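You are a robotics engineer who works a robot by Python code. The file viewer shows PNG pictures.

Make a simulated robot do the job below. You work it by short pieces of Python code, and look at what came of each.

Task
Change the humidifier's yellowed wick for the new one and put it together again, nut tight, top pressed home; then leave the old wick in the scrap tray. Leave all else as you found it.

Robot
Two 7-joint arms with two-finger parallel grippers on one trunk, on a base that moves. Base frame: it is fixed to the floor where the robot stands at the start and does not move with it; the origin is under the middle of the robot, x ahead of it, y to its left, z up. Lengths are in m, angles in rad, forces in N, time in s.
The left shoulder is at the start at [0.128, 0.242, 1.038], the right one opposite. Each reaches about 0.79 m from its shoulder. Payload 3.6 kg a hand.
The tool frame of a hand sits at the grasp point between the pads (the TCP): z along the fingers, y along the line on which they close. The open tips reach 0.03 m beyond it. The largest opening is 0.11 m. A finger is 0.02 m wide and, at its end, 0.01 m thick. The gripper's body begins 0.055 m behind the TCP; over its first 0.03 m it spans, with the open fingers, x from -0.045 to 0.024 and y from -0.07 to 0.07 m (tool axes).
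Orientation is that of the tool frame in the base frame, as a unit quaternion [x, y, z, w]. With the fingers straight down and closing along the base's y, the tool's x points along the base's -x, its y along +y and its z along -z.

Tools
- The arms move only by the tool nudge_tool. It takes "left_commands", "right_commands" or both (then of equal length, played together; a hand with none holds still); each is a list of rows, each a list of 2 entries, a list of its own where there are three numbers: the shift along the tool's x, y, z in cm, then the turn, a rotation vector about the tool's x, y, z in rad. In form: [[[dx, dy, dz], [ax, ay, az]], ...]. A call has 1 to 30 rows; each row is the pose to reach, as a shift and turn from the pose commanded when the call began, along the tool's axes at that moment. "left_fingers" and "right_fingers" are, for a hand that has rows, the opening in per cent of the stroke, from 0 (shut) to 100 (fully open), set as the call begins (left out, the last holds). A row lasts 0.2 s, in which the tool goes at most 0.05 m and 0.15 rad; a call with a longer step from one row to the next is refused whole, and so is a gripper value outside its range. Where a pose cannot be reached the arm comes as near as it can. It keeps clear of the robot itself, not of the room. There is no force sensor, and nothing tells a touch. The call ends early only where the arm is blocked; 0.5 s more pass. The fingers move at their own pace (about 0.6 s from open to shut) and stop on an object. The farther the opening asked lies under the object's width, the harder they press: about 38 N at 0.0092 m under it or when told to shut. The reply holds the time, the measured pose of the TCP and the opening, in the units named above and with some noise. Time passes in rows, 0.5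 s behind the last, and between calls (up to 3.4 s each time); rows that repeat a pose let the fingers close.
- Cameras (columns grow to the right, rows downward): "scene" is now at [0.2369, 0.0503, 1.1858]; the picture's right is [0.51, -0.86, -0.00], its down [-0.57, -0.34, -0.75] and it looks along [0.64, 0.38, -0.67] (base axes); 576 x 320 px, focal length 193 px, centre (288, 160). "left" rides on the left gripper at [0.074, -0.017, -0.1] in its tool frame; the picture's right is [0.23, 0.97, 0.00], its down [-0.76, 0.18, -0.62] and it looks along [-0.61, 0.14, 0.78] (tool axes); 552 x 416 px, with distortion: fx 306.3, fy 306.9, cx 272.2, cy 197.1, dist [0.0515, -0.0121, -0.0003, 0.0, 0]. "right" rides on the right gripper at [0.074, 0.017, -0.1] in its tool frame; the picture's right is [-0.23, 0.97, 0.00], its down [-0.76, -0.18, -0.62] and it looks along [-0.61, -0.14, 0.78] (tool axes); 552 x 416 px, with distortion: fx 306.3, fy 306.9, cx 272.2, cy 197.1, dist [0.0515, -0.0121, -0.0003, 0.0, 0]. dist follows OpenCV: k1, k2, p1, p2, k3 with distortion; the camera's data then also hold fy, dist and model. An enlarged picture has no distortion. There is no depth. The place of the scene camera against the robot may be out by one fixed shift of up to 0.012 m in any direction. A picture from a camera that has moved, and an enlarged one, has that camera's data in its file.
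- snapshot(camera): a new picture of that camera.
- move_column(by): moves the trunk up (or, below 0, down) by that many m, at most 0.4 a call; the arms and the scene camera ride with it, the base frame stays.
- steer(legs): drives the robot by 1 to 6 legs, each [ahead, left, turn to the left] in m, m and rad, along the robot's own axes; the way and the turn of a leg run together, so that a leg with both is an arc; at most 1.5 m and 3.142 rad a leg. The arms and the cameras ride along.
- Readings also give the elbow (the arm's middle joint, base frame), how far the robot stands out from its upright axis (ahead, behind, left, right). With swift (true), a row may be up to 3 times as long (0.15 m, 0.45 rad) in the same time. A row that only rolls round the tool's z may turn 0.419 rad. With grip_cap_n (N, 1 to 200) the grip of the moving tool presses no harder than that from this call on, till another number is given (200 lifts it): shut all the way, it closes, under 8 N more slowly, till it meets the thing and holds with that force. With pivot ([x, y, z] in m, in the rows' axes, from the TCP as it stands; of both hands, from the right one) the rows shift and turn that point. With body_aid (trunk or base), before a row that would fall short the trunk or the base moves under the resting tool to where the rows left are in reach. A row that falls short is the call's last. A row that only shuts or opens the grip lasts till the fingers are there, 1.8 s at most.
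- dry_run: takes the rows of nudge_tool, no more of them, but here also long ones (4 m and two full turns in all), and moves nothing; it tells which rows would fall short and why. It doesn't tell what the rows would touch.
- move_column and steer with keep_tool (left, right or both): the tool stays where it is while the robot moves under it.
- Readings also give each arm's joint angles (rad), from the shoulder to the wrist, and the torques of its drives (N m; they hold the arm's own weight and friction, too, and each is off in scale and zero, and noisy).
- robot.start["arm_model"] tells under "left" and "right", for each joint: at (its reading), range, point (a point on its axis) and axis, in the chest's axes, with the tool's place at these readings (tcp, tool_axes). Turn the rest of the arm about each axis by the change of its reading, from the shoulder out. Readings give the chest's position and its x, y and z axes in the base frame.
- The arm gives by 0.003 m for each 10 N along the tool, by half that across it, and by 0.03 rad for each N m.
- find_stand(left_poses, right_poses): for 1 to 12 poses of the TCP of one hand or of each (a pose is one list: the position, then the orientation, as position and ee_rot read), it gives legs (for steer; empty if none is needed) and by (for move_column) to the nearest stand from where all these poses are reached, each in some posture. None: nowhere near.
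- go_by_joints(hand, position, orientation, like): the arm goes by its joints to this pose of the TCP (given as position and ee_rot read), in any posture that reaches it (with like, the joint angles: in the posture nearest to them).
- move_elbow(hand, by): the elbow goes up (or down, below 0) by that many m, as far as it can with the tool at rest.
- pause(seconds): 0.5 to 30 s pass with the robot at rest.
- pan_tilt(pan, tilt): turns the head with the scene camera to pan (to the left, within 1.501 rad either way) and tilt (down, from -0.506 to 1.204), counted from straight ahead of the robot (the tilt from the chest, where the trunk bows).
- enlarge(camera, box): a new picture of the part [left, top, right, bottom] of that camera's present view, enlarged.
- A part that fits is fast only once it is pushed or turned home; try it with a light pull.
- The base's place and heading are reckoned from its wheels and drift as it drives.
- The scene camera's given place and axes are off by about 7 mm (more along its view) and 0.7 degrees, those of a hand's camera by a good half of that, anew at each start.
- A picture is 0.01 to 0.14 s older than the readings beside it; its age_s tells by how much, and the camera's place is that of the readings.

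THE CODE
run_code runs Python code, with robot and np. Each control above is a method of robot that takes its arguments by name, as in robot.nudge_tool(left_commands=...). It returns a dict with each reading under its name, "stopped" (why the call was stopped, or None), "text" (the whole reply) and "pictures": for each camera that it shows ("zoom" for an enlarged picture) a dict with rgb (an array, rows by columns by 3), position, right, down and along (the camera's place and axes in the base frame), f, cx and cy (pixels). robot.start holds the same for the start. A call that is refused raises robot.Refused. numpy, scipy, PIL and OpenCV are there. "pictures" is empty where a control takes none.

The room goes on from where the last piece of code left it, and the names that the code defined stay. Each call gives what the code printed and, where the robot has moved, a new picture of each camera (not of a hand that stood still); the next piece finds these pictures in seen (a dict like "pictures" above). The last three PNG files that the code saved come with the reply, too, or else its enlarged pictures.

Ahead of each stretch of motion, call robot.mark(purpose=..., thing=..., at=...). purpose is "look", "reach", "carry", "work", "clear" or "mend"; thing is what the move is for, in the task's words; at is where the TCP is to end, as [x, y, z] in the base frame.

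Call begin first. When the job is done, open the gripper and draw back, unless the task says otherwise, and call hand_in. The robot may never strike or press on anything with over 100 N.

Request:
begin()

```text
The code runs in /workdir/runs/start0.
time: 0.0
left_position: [0.6384, 0.2424, 0.9099]
left_ee_rot: [-0.001, 1.0, 0.001, 0.0]
left_finger_gap: 0.1101
left_joint angles: [1.831, 0.602, -1.276, 1.302, 2.292, -2.288, 1.513]
left_joint torques: [15.01, 0.47, 8.8, 1.7, -0.05, -0.12, 0.12]
left_elbow: [0.4032, 0.3942, 1.0321]
right_position: [0.3473, -0.0217, 1.0379]
right_ee_rot: [0.0, 1.0, 0.0, -0.001]
right_finger_gap: 0.1101
right_joint angles: [2.292, 0.271, -1.272, 2.037, -1.77, 2.147, -2.014]
right_joint torques: [10.26, 2.14, 6.87, -2.07, -0.05, -0.01, -0.05]
right_elbow: [0.4081, -0.2996, 1.1686]
trunk travel left (down, up): [-0.157, 0.606]
robot x, y, heading: [0.0009, 0.0008, 0.001]
stands out: [0.689, 0.27, 0.47, 0.363]
chest position: [0.1096, 0.001, 1.044]
chest axes: [[0.9525, 0.0, -0.3046], [0.0, 1.0, -0.0001], [0.3046, 0.0001, 0.9525]]
head pan, tilt: [0.532, 0.728]
at 0 s; pictures: scene, right, left
```

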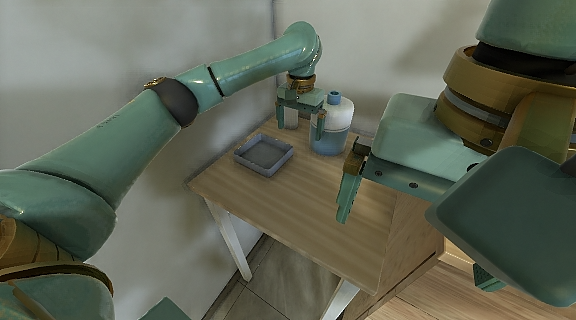

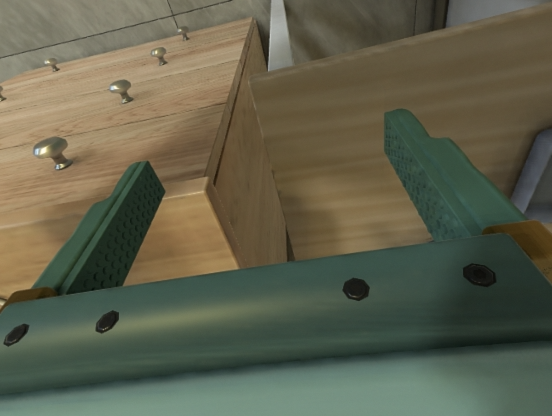

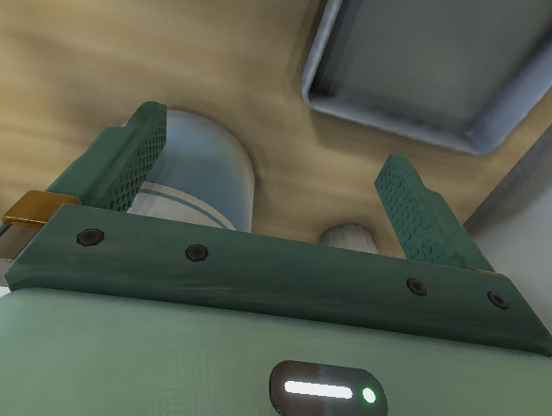

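```python
print(robot.start.keys())
print(robot.start['text'])
print(robot.start['arm_model'])
for k,p in robot.start['pictures'].items():
    print(k,{a:b for a,b in p.items() if a!='rgb'})
r=robot.enlarge(camera='scene',box=[260,70,380,170])
r=robot.enlarge(camera='scene',box=[180,80,420,300])
```

```text
dict_keys(['stopped', 'text', 'time', 'left_position', 'left_ee_rot', 'left_finger_gap', 'left_joint angles', 'left_joint torques', 'left_elbow', 'right_position', 'right_ee_rot', 'right_finger_gap', 'right_joint angles', 'right_joint torques', 'right_elbow', 'trunk travel left (down, up)', 'robot x, y, heading', 'stands out', 'chest position', 'chest axes', 'head pan, tilt', 'pictures', 'arm_model'])
time: 0.0
left_position: [0.6384, 0.2424, 0.9099]
left_ee_rot: [-0.001, 1.0, 0.001, 0.0]
left_finger_gap: 0.1101
left_joint angles: [1.831, 0.602, -1.276, 1.302, 2.292, -2.288, 1.513]
left_joint torques: [15.01, 0.47, 8.8, 1.7, -0.05, -0.12, 0.12]
left_elbow: [0.4032, 0.3942, 1.0321]
right_position: [0.3473, -0.0217, 1.0379]
right_ee_rot: [0.0, 1.0, 0.0, -0.001]
right_finger_gap: 0.1101
right_joint angles: [2.292, 0.271, -1.272, 2.037, -1.77, 2.147, -2.014]
right_joint torques: [10.26, 2.14, 6.87, -2.07, -0.05, -0.01, -0.05]
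right_elbow: [0.4081, -0.2996, 1.1686]
trunk travel left (down, up): [-0.157, 0.606]
robot x, y, heading: [0.0009, 0.0008, 0.001]
stands out: [0.689, 0.27, 0.47, 0.363]
chest position: [0.1096, 0.001, 1.044]
chest axes: [[0.9525, 0.0, -0.3046], [0.0, 1.0, -0.0001], [0.3046, 0.0001, 0.9525]]
head pan, tilt: [0.532, 0.728]
{'left': {'at': [1.83102, 0.60266, -1.27653, 1.30167, 2.29197, -2.28882, 1.51355], 'range': [[-1.15192, 2.96706], [-0.40143, 2.56563], [-2.56563, 2.56563], [0.03491, 2.51327], [-2.86234, 2.86234], [-2.86234, 2.86234], [-3.00197, 3.00197]], 'point': [[0.0192, 0.1736, 0.0001], [0.0192, 0.2416, 0.0001], [0.0937, 0.2947, 0.02], [0.2806, 0.3955, 0.0787], [0.3589, 0.3613, 0.1239], [0.4852, 0.242, 0.2143], [0.5019, 0.242, 0.1619]], 'axis': [[0.0, -1.0, -0.0001], [-0.258, -0.0001, 0.9661], [-0.796, -0.5668, -0.2126], [0.4057, -0.2388, -0.8823], [-0.6448, 0.6094, -0.4614], [-0.9758, -0.0503, 0.213], [-0.3047, -0.0001, 0.9525]], 'slides': [False, False, False, False, False, False, False], 'tcp': [0.5431, 0.242, 0.0333], 'tool_axes': [[-0.9525, -0.0009, -0.3047], [-0.0009, 1.0, -0.0002], [0.3047, 0.0001, -0.9525]]}, 'right': {'at': [2.29214, 0.27035, -1.27217, 2.0375, -1.76907, 2.14693, -2.01376], 'range': [[-1.15192, 2.96706], [-0.40143, 2.56563], [-2.56563, 2.56563], [0.03491, 2.51327], [-2.86234, 2.86234], [-2.86234, 2.86234], [-3.00197, 3.00197]], 'point': [[0.0192, -0.1738, 0.0001], [0.0192, -0.2418, 0.0001], [0.0869, -0.2668, 0.0597], [0.2447, -0.2983, 0.2101], [0.2333, -0.2063, 0.2375], [0.1691, -0.0217, 0.2495], [0.1858, -0.0217, 0.1971]], 'axis': [[0.0, -1.0, -0.0001], [0.6609, 0.0001, -0.7505], [0.7232, -0.2672, 0.6369], [-0.6906, -0.2836, 0.6653], [-0.328, 0.9427, 0.0614], [-0.5935, 0.3706, -0.7144], [0.304, -0.0001, -0.9527]], 'slides': [False, False, False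, False, False, False, False], 'tcp': [0.2268, -0.0217, 0.0685], 'tool_axes': [[-0.9527, -0.0006, -0.304], [-0.0006, 1.0, -0.0003], [0.304, -0.0001, -0.9527]]}}
scene {'position': array([0.2369, 0.0503, 1.1858]), 'right': array([ 5.076e-01, -8.616e-01, -3.000e-04]), 'down': array([-0.5737, -0.3377, -0.7462]), 'along': array([ 0.6428,  0.3789, -0.6658]), 'f': 192.7, 'cx': 288.0, 'cy': 160.0, 'age_s': 0.032}
right {'position': array([ 0.2753, -0.0076,  1.1407]), 'right': array([ 2.262e-01,  9.741e-01, -5.000e-04]), 'down': array([ 0.763 , -0.1769,  0.6216]), 'along': array([ 0.6055, -0.1409, -0.7833]), 'f': 306.3, 'cx': 272.2, 'cy': 197.1, 'fy': 306.9, 'dist': array([ 0.0515, -0.0121, -0.0003,  0.    ,  0.    ]), 'model': 'radial', 'age_s': 0.021}
left {'position': array([0.5637, 0.2255, 1.0105]), 'right': array([-2.282e-01,  9.736e-01, -2.000e-04]), 'down': array([0.7613, 0.1786, 0.6233]), 'along': array([ 0.6069,  0.1422, -0.782 ]), 'f': 306.3, 'cx': 272.2, 'cy': 197.1, 'fy': 306.9, 'dist': array([ 0.0515, -0.0121, -0.0003,  0.    ,  0.    ]), 'model': 'radial', 'age_s': 0.033}
at 0 s; pictures: 002_zoom.png, 003_zoom.png
```

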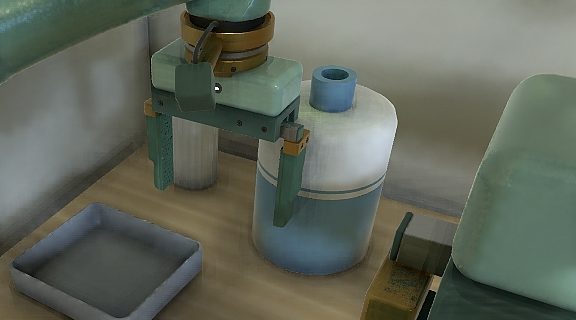

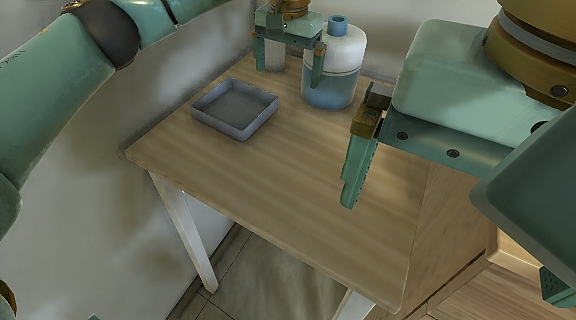

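```python
from PIL import Image
def up(p,name,s=2):
    im=Image.fromarray(p['rgb']); im=im.resize((im.width*s,im.height*s),Image.LANCZOS); im.save(name)
z1=robot.enlarge(camera='scene',box=[285,85,375,165])['pictures']['zoom']
print({a:b for a,b in z1.items() if a!='rgb'},z1['rgb'].shape)
up(z1,'a.png')
z2=robot.enlarge(camera='left',box=[100,60,420,280])['pictures']['zoom']
print({a:b for a,b in z2.items() if a!='rgb'},z2['rgb'].shape)
up(z2,'b.png')
up(robot.start['pictures']['scene'],'c.png',3)
```

```text
{'position': array([0.2369, 0.0503, 1.1858]), 'right': array([ 5.076e-01, -8.616e-01, -3.000e-04]), 'down': array([-0.5737, -0.3377, -0.7462]), 'along': array([ 0.6428,  0.3789, -0.6658]), 'f': 771.0, 'cx': 120.0, 'cy': 300.0, 'age_s': 0.032} (320, 576, 3)
{'position': array([0.5637, 0.2255, 1.0105]), 'right': array([-2.282e-01,  9.736e-01, -2.000e-04]), 'down': array([0.7613, 0.1786, 0.6233]), 'along': array([ 0.6069,  0.1422, -0.782 ]), 'f': 535.5, 'cx': 296.4, 'cy': 254.8, 'age_s': 0.033} (417, 552, 3)
at 0 s; pictures: a.png, b.png, c.png
```

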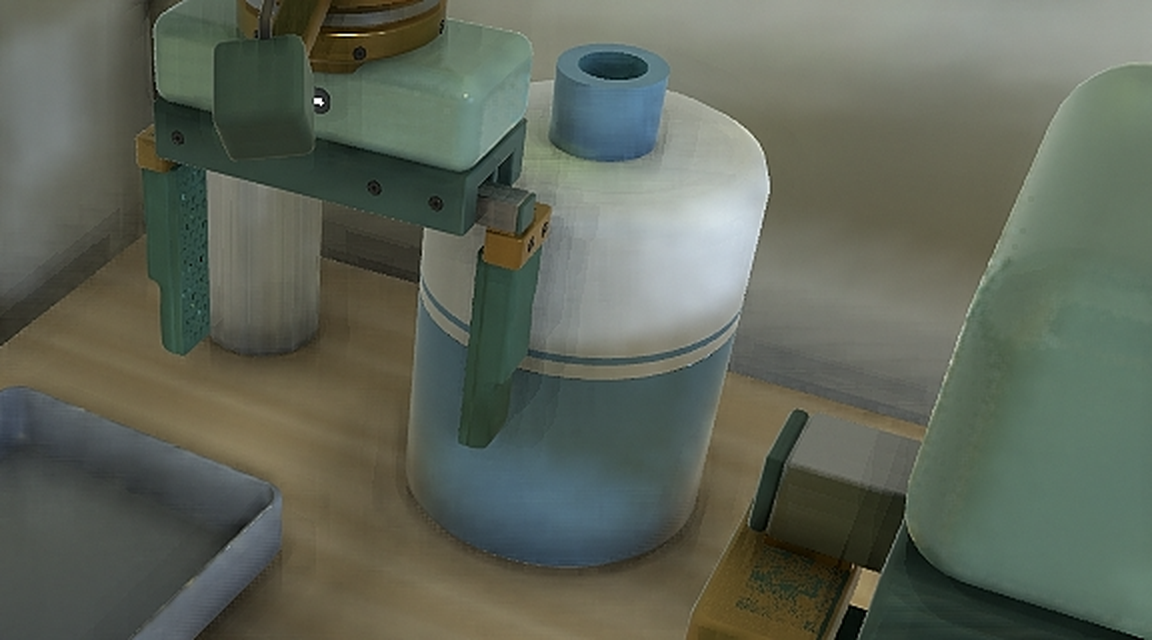

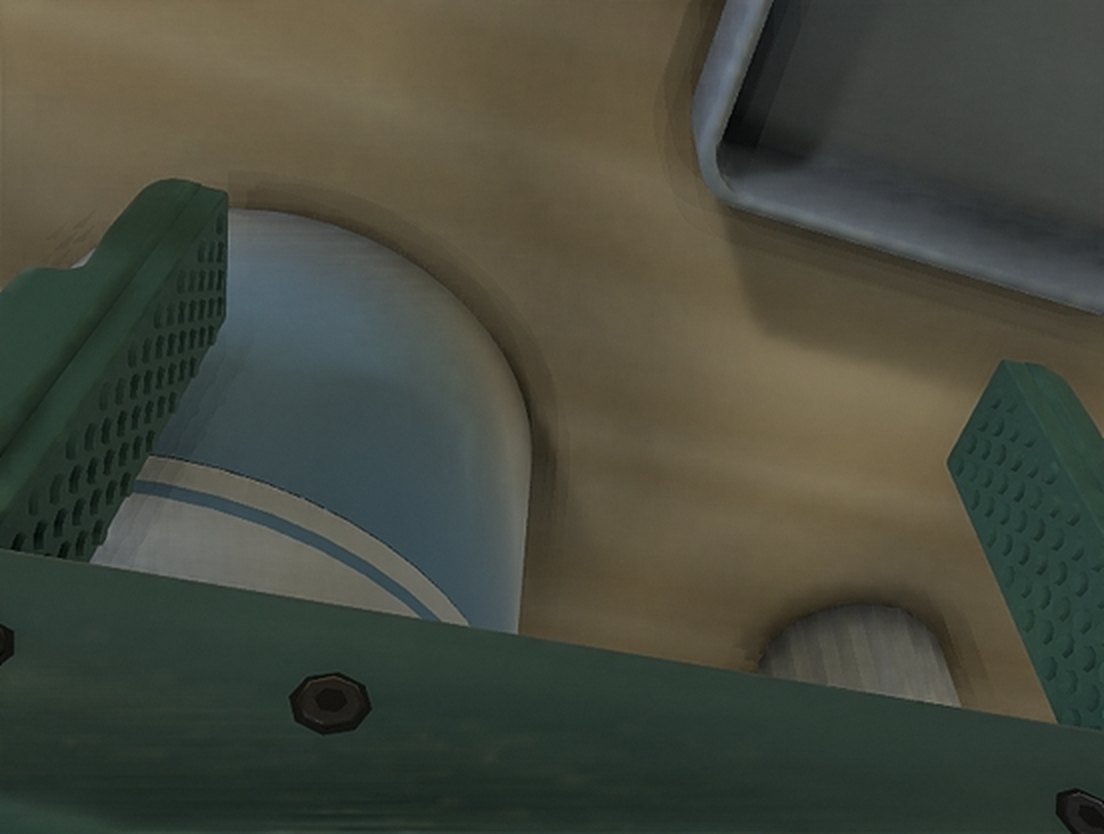

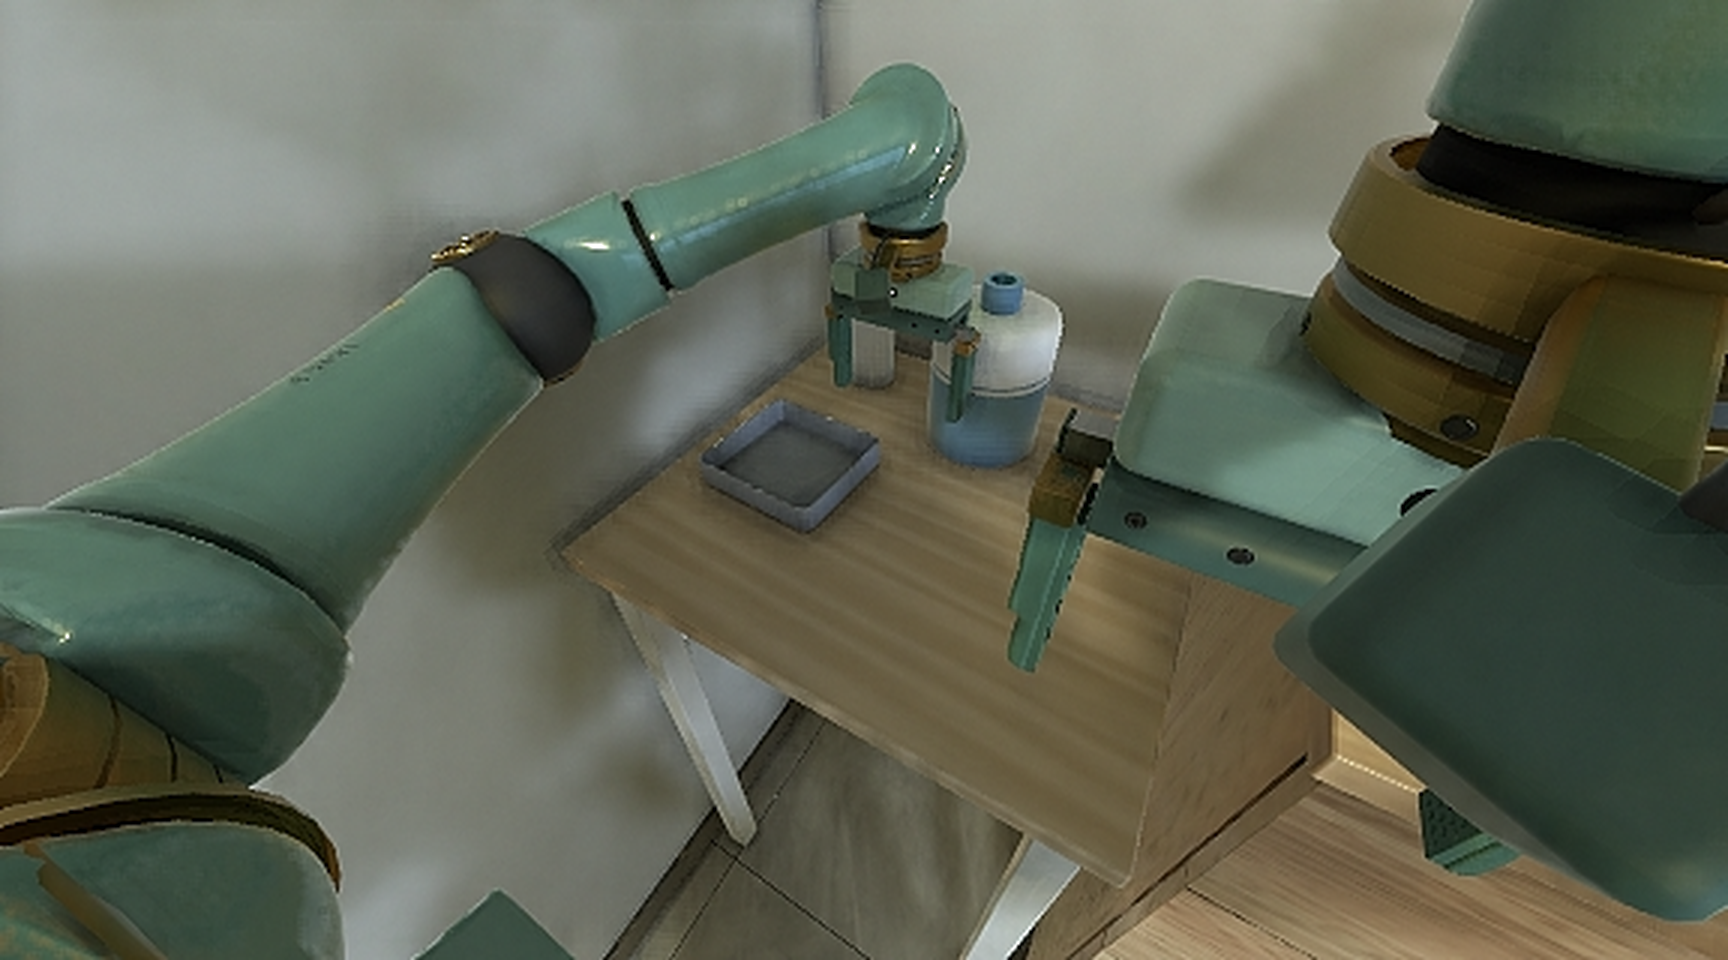

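```python
import cv2
from scipy.spatial.transform import Rotation as Rot
from scipy.optimize import least_squares
from PIL import ImageDraw
np.set_printoptions(precision=4,suppress=True)
def ray(p,u,v):
    if 'dist' in p and p.get('dist') is not None:
        K=np.array([[p['f'],0,p['cx']],[0,p['fy'],p['cy']],[0,0,1]])
        x,y=cv2.undistortPoints(np.array([[[u,v]]],float),K,np.array(p['dist'],float))[0,0]
    else:
        x=(u-p['cx'])/p['f']; y=(v-p['cy'])/p['f']
    d=x*np.array(p['right'])+y*np.array(p['down'])+np.array(p['along'])
    return np.array(p['position']),d/np.linalg.norm(d)
def onz(p,u,v,z):
    o,d=ray(p,u,v); return o+d*(z-o[2])/d[2]
def tri(*obs):
    A=np.zeros((3,3));b=np.zeros(3);rs=[]
    for p,u,v in obs:
        o,d=ray(p,u,v);M=np.eye(3)-np.outer(d,d);A+=M;b+=M@o;rs.append((o,M))
    X=np.linalg.solve(A,b)
    return X,[float(np.linalg.norm(M@(X-o))) for o,M in rs]
def proj(p,X):
    X=np.atleast_2d(X)-np.array(p['position'])
    x=X@np.array(p['right']);y=X@np.array(p['down']);z=X@np.array(p['along'])
    x=x/z;y=y/z
    if p.get('dist') is not None:
        k1,k2,p1,p2,k3=p['dist'];r2=x*x+y*y;s=1+k1*r2+k2*r2*r2+k3*r2**3
        x,y=x*s+2*p1*x*y+p2*(r2+2*x*x),y*s+p1*(r2+2*y*y)+2*p2*x*y
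    return np.c_[p['cx']+p['f']*x,p['cy']+p.get('fy',p['f'])*y]
def circ(c,r,n=72):
    t=np.linspace(0,2*np.pi,n+1);return np.c_[c[0]+r*np.cos(t),c[1]+r*np.sin(t),np.full(n+1,c[2])]
def overlay(p,curves,name,s=2):
    im=Image.fromarray(p['rgb']); im=im.resize((im.width*s,im.height*s),Image.LANCZOS)
    d=ImageDraw.Draw(im)
    for c in curves:
        uv=(proj(p,c)+0.5)*s-0.5
        if len(uv)==1:
            u,v=uv[0]; d.ellipse([u-3,v-3,u+3,v+3],outline=(255,0,0))
        else: d.line([tuple(q) for q in uv],fill=(255,0,0),width=1)
    im.save(name)
print(tri((z1,281/2,490/2),(z2,712/2,192/2)))
for z in [0.70,0.72,0.74,0.76,0.78]:
    print(z)
    print(' scene base',[onz(z1,u/2,v/2,z) for u,v in [(408,480),(470,548),(565,568),(650,548),(695,505)]])
    print(' left base',[onz(z2,u/2,v/2,z) for u,v in [(235,207),(350,228),(450,290),(510,365),(530,440)]])
```

```text
(array([0.6236, 0.2599, 0.8465]), [0.001022190371699092, 0.001022190371699109])
0.7
 scene base [array([0.8306, 0.2991, 0.7   ]), array([0.7964, 0.2488, 0.7   ]), array([0.8058, 0.2029, 0.7   ]), array([0.8413, 0.1725, 0.7   ]), array([0.8857, 0.1643, 0.7   ])]
 left base [array([0.7154, 0.1498, 0.7   ]), array([0.7142, 0.1843, 0.7   ]), array([0.7279, 0.2172, 0.7   ]), array([0.7507, 0.2408, 0.7   ]), array([0.7792, 0.2532, 0.7   ])]
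0.72
 scene base [array([0.8062, 0.2889, 0.72  ]), array([0.7734, 0.2406, 0.72  ]), array([0.7824, 0.1966, 0.72  ]), array([0.8164, 0.1675, 0.72  ]), array([0.859 , 0.1596, 0.72  ])]
 left base [array([0.7056, 0.1547, 0.72  ]), array([0.7045, 0.187 , 0.72  ]), array([0.7174, 0.2178, 0.72  ]), array([0.7387, 0.2399, 0.72  ]), array([0.7653, 0.2515, 0.72  ])]
0.74
 scene base [array([0.7817, 0.2786, 0.74  ]), array([0.7503, 0.2324, 0.74  ]), array([0.759 , 0.1903, 0.74  ]), array([0.7915, 0.1625, 0.74  ]), array([0.8323, 0.1549, 0.74  ])]
 left base [array([0.6958, 0.1596, 0.74  ]), array([0.6948, 0.1896, 0.74  ]), array([0.7068, 0.2183, 0.74  ]), array([0.7266, 0.2389, 0.74  ]), array([0.7514, 0.2497, 0.74  ])]
0.76
 scene base [array([0.7573, 0.2684, 0.76  ]), array([0.7273, 0.2243, 0.76  ]), array([0.7356, 0.1841, 0.76  ]), array([0.7666, 0.1574, 0.76  ]), array([0.8056, 0.1502, 0.76  ])]
 left base [array([0.6861, 0.1644, 0.76  ]), array([0.6851, 0.1923, 0.76  ]), array([0.6962, 0.2188, 0.76  ]), array([0.7146, 0.2379, 0.76  ]), array([0.7375, 0.2479, 0.76  ])]
0.78
 scene base [array([0.7328, 0.2582, 0.78  ]), array([0.7043, 0.2161, 0.78  ]), array([0.7122, 0.1778, 0.78  ]), array([0.7418, 0.1524, 0.78  ]), array([0.7789, 0.1455, 0.78  ])]
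 left base [array([0.6763, 0.1693, 0.78  ]), array([0.6754, 0.1949, 0.78  ]), array([0.6856, 0.2194, 0.78  ]), array([0.7026, 0.2369, 0.78  ]), array([0.7237, 0.2461, 0.78  ])]
at 0 s; pictures: none, as the robot has not moved
```

```python
def fitcirc(obs,x0,fixz=None):
    def f(q):
        z=q[3] if fixz is None else fixz
        return [np.linalg.norm(onz(p,u,v,z)[:2]-q[:2])-q[2] for p,u,v in obs]
    r=least_squares(f,x0 if fixz is None else x0[:3]); return r.x,np.round(r.fun,4)
sb=[(z1,u/2,v/2) for u,v in [(408,480),(425,515),(470,548),(565,568),(650,548),(695,505)]]
lb=[(z2,u/2,v/2) for u,v in [(235,207),(350,228),(450,290),(510,365),(530,440)]]
print(fitcirc(sb+lb,[0.72,0.2,0.05,0.82]))
# seam
ss=[(z1,u/2,v/2) for u,v in [(421,305),(465,345),(530,372),(600,379),(670,370),(720,348),(738,325)]]
ls=[(z2,u/2,v/2) for u,v in [(152,455),(230,470),(300,496),(380,541),(440,593),(468,622)]]
print(fitcirc(ss+ls,[0.72,0.2,0.05,0.87]))
# spout top
sp=[(z1,u/2,v/2) for u,v in [(556,63),(580,47),(612,43),(650,51),(670,70),(650,85),(612,88),(575,81)]]
for z in [0.93,0.94,0.95,0.96,0.97,0.98]: print(z,fitcirc(sp,[0.72,0.2,0.02],z))
# wick
wb=[(z1,u/2,v/2) for u,v in [(211,338),(235,350),(265,354),(300,347),(319,328)]]
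wl=[(z2,u/2,v/2) for u,v in [(760,665),(785,628),(830,607),(880,604),(925,622),(942,650)]]
print(fitcirc(wb+wl,[0.75,0.3,0.02,0.82]))
```

```text
(array([0.7079, 0.1899, 0.0549, 0.8248]), array([-0.0007,  0.0003,  0.0009, -0.    , -0.0014,  0.0011, -0.0006,
        0.0004,  0.0003,  0.0003, -0.0005]))
(array([0.6994, 0.1892, 0.0564, 0.9118]), array([-0.0015, -0.0011,  0.0006,  0.0001, -0.0003,  0.0002, -0.    ,
       -0.0008,  0.0003,  0.0007,  0.0009,  0.0005,  0.0006]))
0.93 (array([0.8428, 0.231 , 0.0228]), array([ 0.0002, -0.0013,  0.0006,  0.0005, -0.    , -0.0005, -0.0003,
        0.0008]))
0.94 (array([0.8191, 0.2239, 0.0219]), array([ 0.0002, -0.0012,  0.0006,  0.0004, -0.    , -0.0005, -0.0003,
        0.0008]))
0.95 (array([0.7954, 0.2168, 0.021 ]), array([ 0.0002, -0.0012,  0.0005,  0.0004, -0.    , -0.0005, -0.0003,
        0.0008]))
0.96 (array([0.7717, 0.2098, 0.0201]), array([ 0.0002, -0.0011,  0.0005,  0.0004, -0.    , -0.0005, -0.0003,
        0.0007]))
0.97 (array([0.7481, 0.2027, 0.0192]), array([ 0.0002, -0.0011,  0.0005,  0.0004, -0.    , -0.0004, -0.0003,
        0.0007]))
0.98 (array([0.7244, 0.1956, 0.0183]), array([ 0.0002, -0.001 ,  0.0005,  0.0004, -0.    , -0.0004, -0.0003,
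        0.0007]))
(array([0.7355, 0.3307, 0.0225, 0.8327]), array([ 0.0031,  0.0005, -0.0009, -0.0013, -0.0002,  0.0007,  0.0009,
        0.0004, -0.0003, -0.0012, -0.0017]))
at 0 s; pictures: none, as the robot has not moved
```

```python
def pose(r,h): return np.array(r[h+'_position']),Rot.from_quat(r[h+'_ee_rot'])
def box(P,R,xr,yr,zr):
    cs=[]
    pts=lambda l: P+R.apply(np.array(l))
    for z in zr: cs.append(pts([[xr[0],yr[0],z],[xr[1],yr[0],z],[xr[1],yr[1],z],[xr[0],yr[1],z],[xr[0],yr[0],z]]))
    for x in xr:
        for y in yr: cs.append(pts([[x,y,zr[0]],[x,y,zr[1]]]))
    return cs
def handcurves(P,R,g):
    return box(P,R,(-.01,.01),(g/2,g/2+.01),(-.05,.03))+box(P,R,(-.01,.01),(-g/2-.01,-g/2),(-.05,.03))+box(P,R,(-.045,.024),(-.07,.07),(-.085,-.055))
S=robot.start
cur=handcurves(*pose(S,'left'),.11)+handcurves(*pose(S,'right'),.11)
hum=[circ((.705,.19,z),.0555) for z in (.825,.911,.96)]+[circ((.705,.19,.988),.0175)]
overlay(z1,cur+hum,'a.png')
overlay(S['pictures']['left'],cur[:18]+hum,'b.png')
overlay(S['pictures']['scene'],cur+hum,'c.png',3)
```

```text
at 0 s; pictures: a.png, b.png, c.png
```

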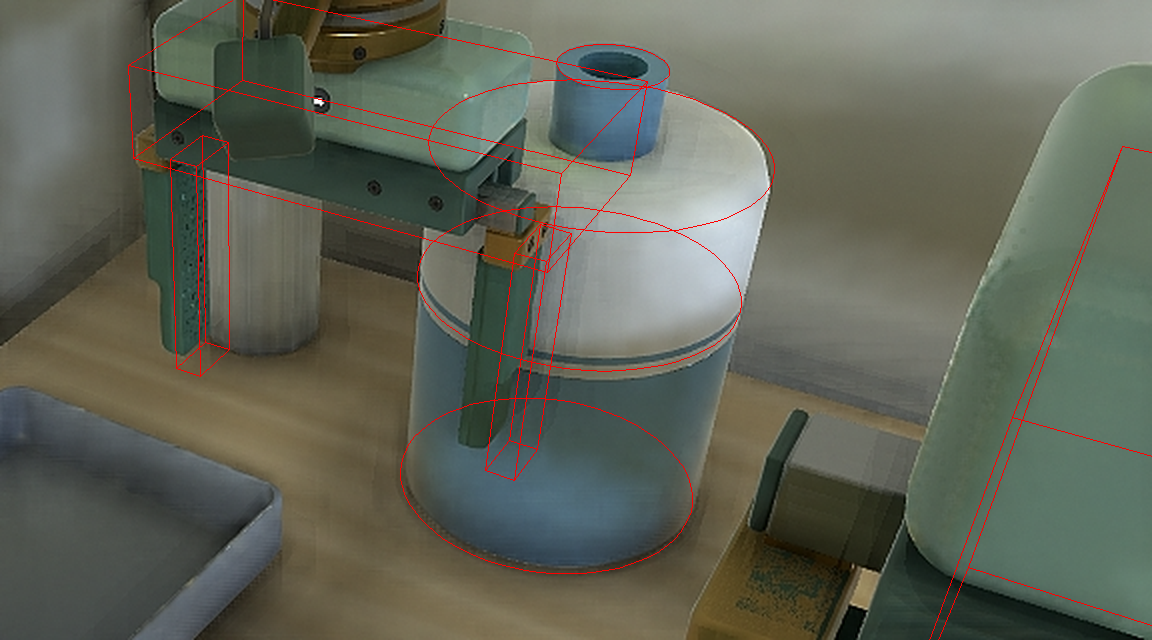

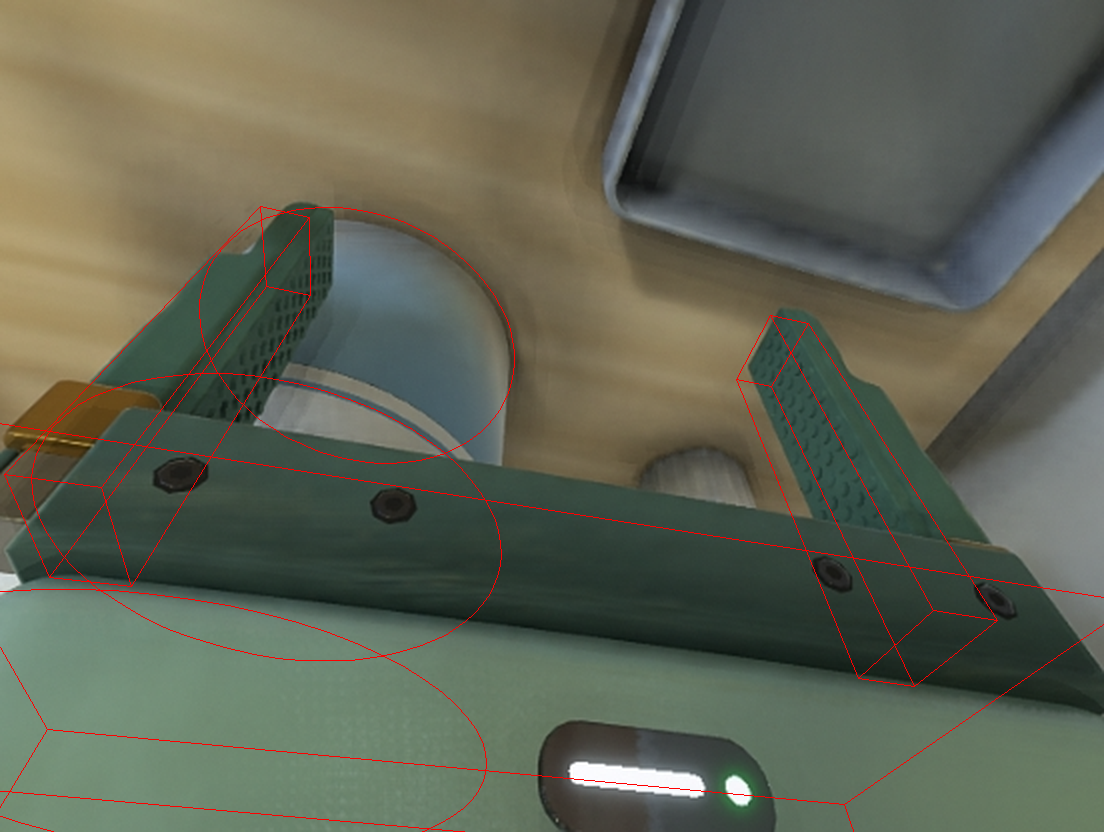

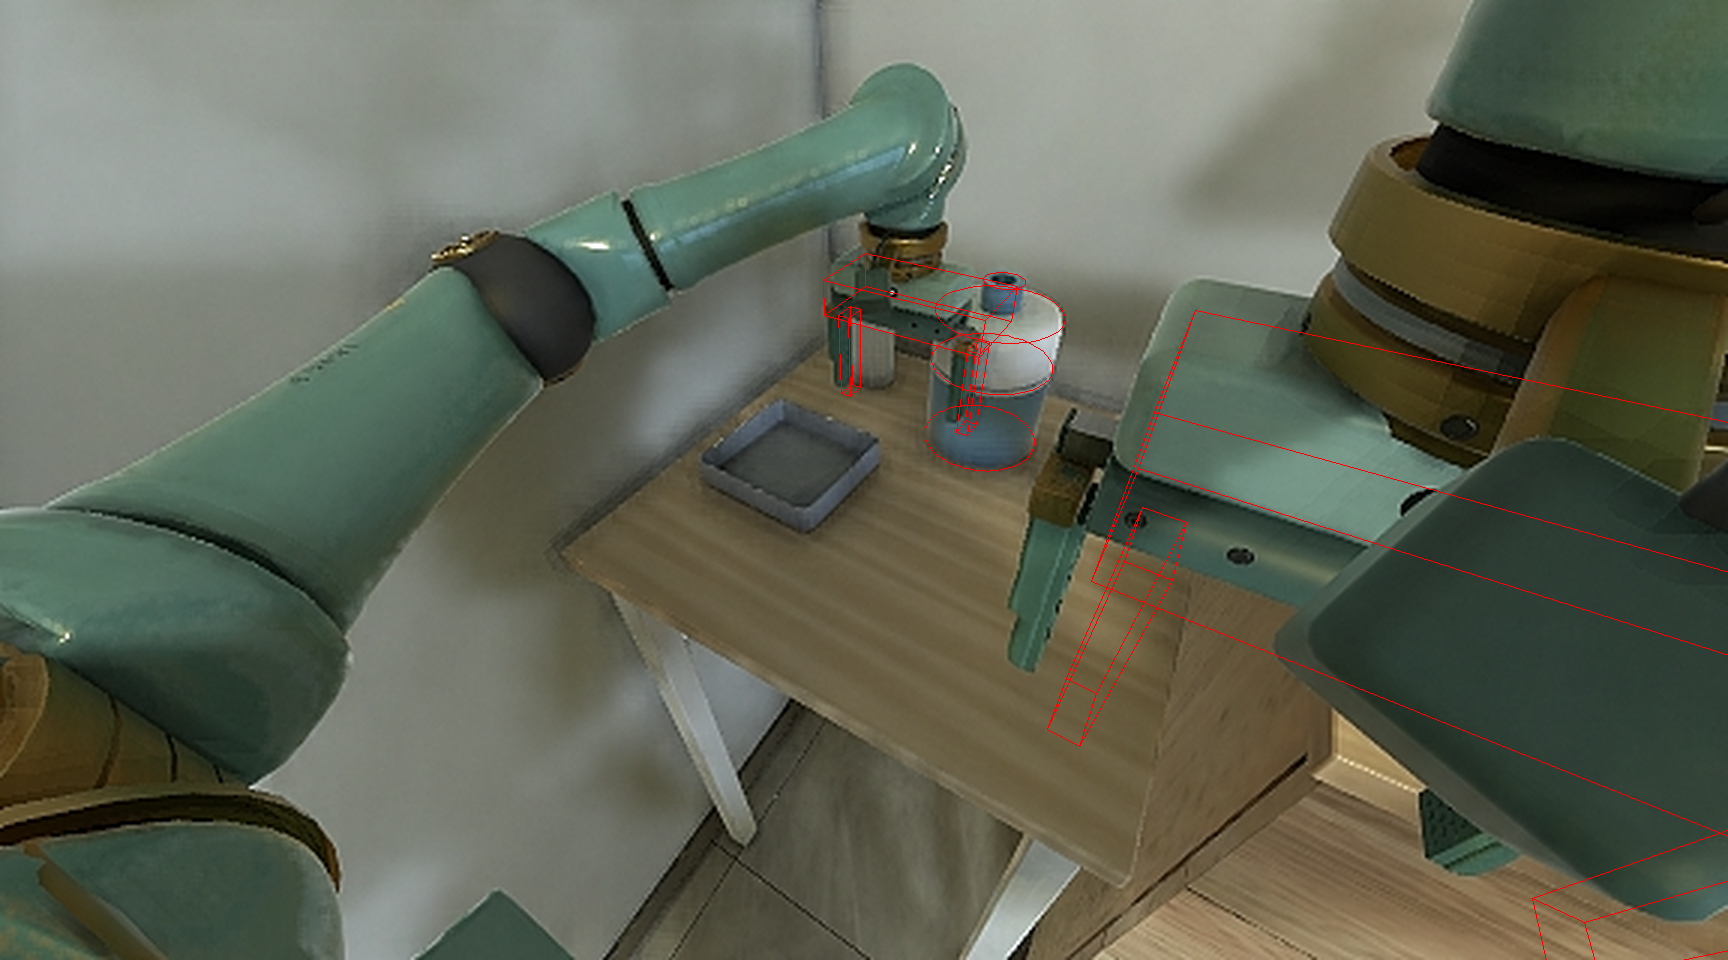

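```python
def zoom(cam,box): return robot.enlarge(camera=cam,box=box)['pictures']['zoom']
def grid(p,name,s=2,step=50,gain=1.0):
    a=np.clip(p['rgb'].astype(float)*gain,0,255).astype('uint8')
    im=Image.fromarray(a); im=im.resize((im.width*s,im.height*s),Image.BICUBIC); im.save(name)
zs1=zoom('scene',[265,95,345,145]); grid(zs1,'a.png',gain=1.4)
zs2=zoom('scene',[315,170,395,230]); grid(zs2,'b.png',gain=1.4)
zs3=zoom('scene',[450,250,530,300]); grid(zs3,'c.png',gain=1.4)
```

```text
at 0 s; pictures: a.png, b.png, c.png
```

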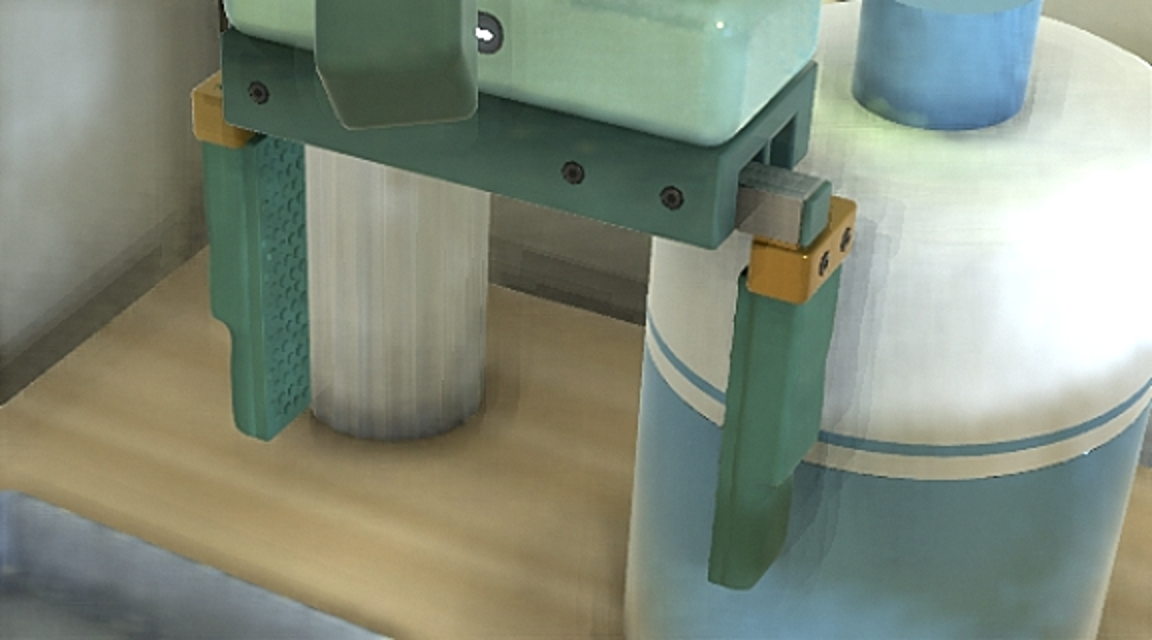

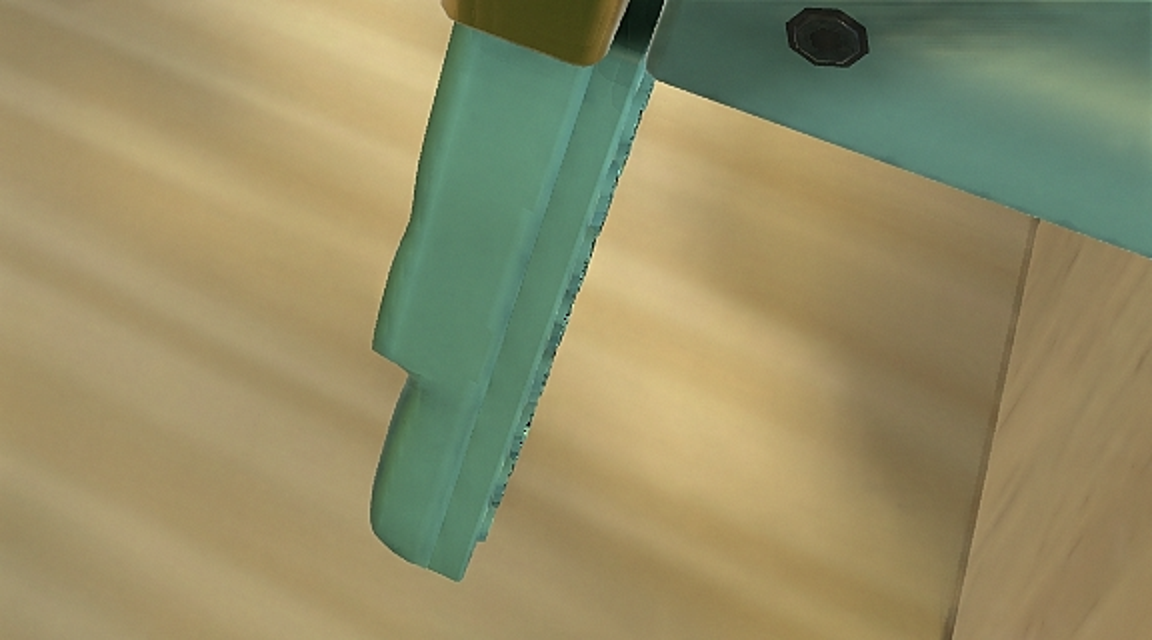

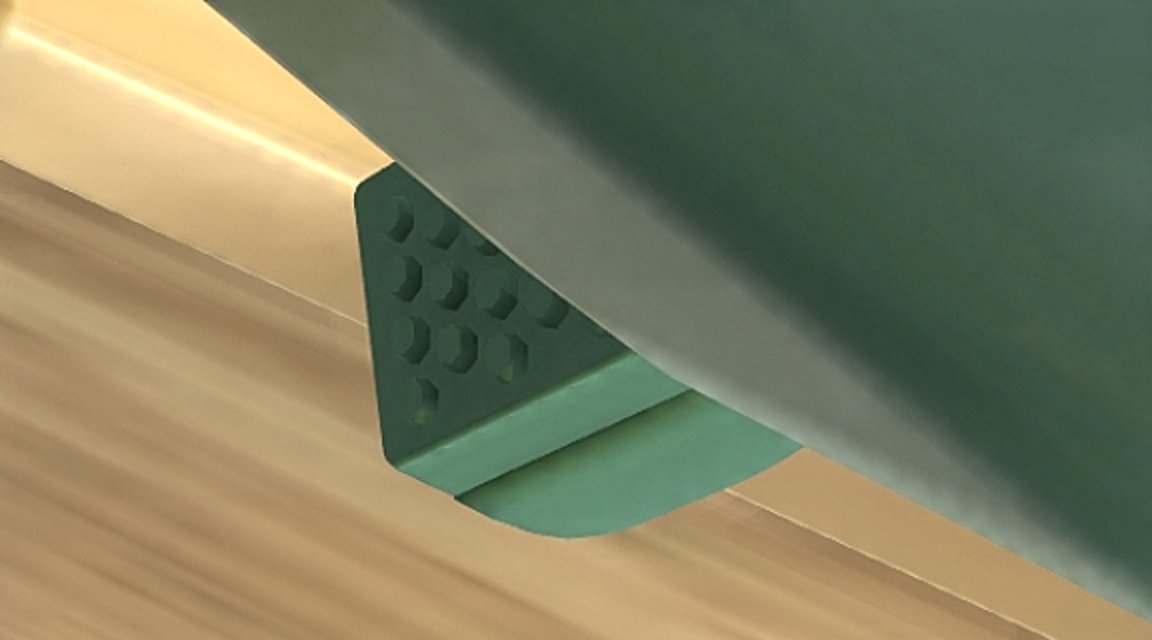

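```python
zl=zoom('left',[110,70,450,240]); grid(zl,'a.png',gain=1.5)
zr=zoom('right',[100,80,470,260]); grid(zr,'b.png',gain=1.5)
```

```text
at 0 s; pictures: a.png, b.png
```

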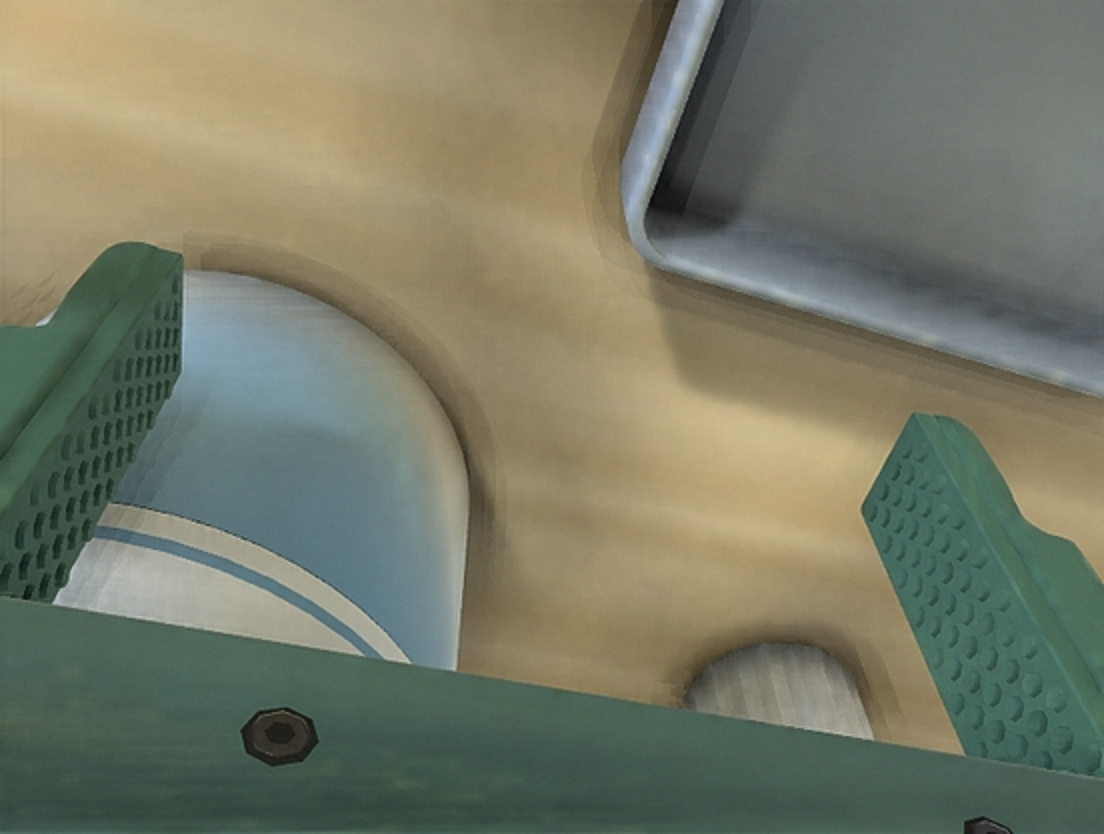

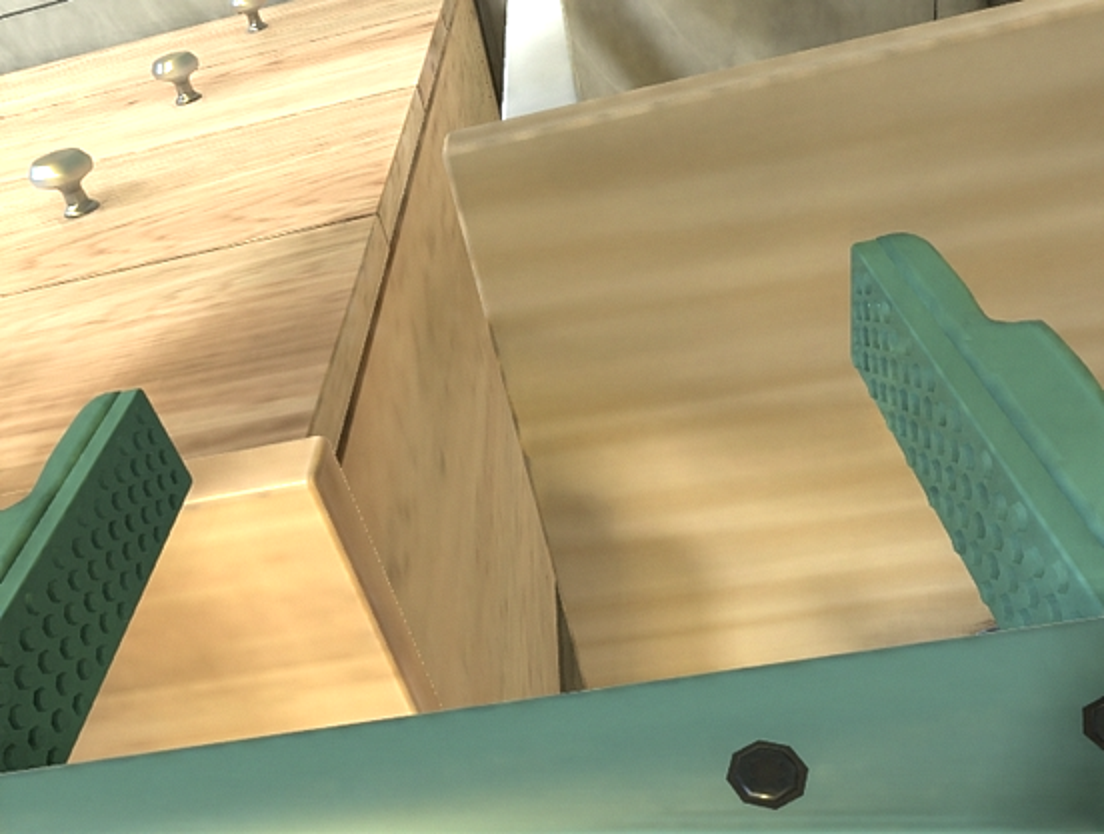

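```python
zs4=zoom('scene',[220,125,300,185]); grid(zs4,'a.png',gain=1.4)
zs5=zoom('scene',[350,230,470,310]); grid(zs5,'b.png',gain=1.2)
zl2=zoom('left',[280,0,552,205]); grid(zl2,'c.png',gain=1.4)
```

```text
at 0 s; pictures: a.png, b.png, c.png
```

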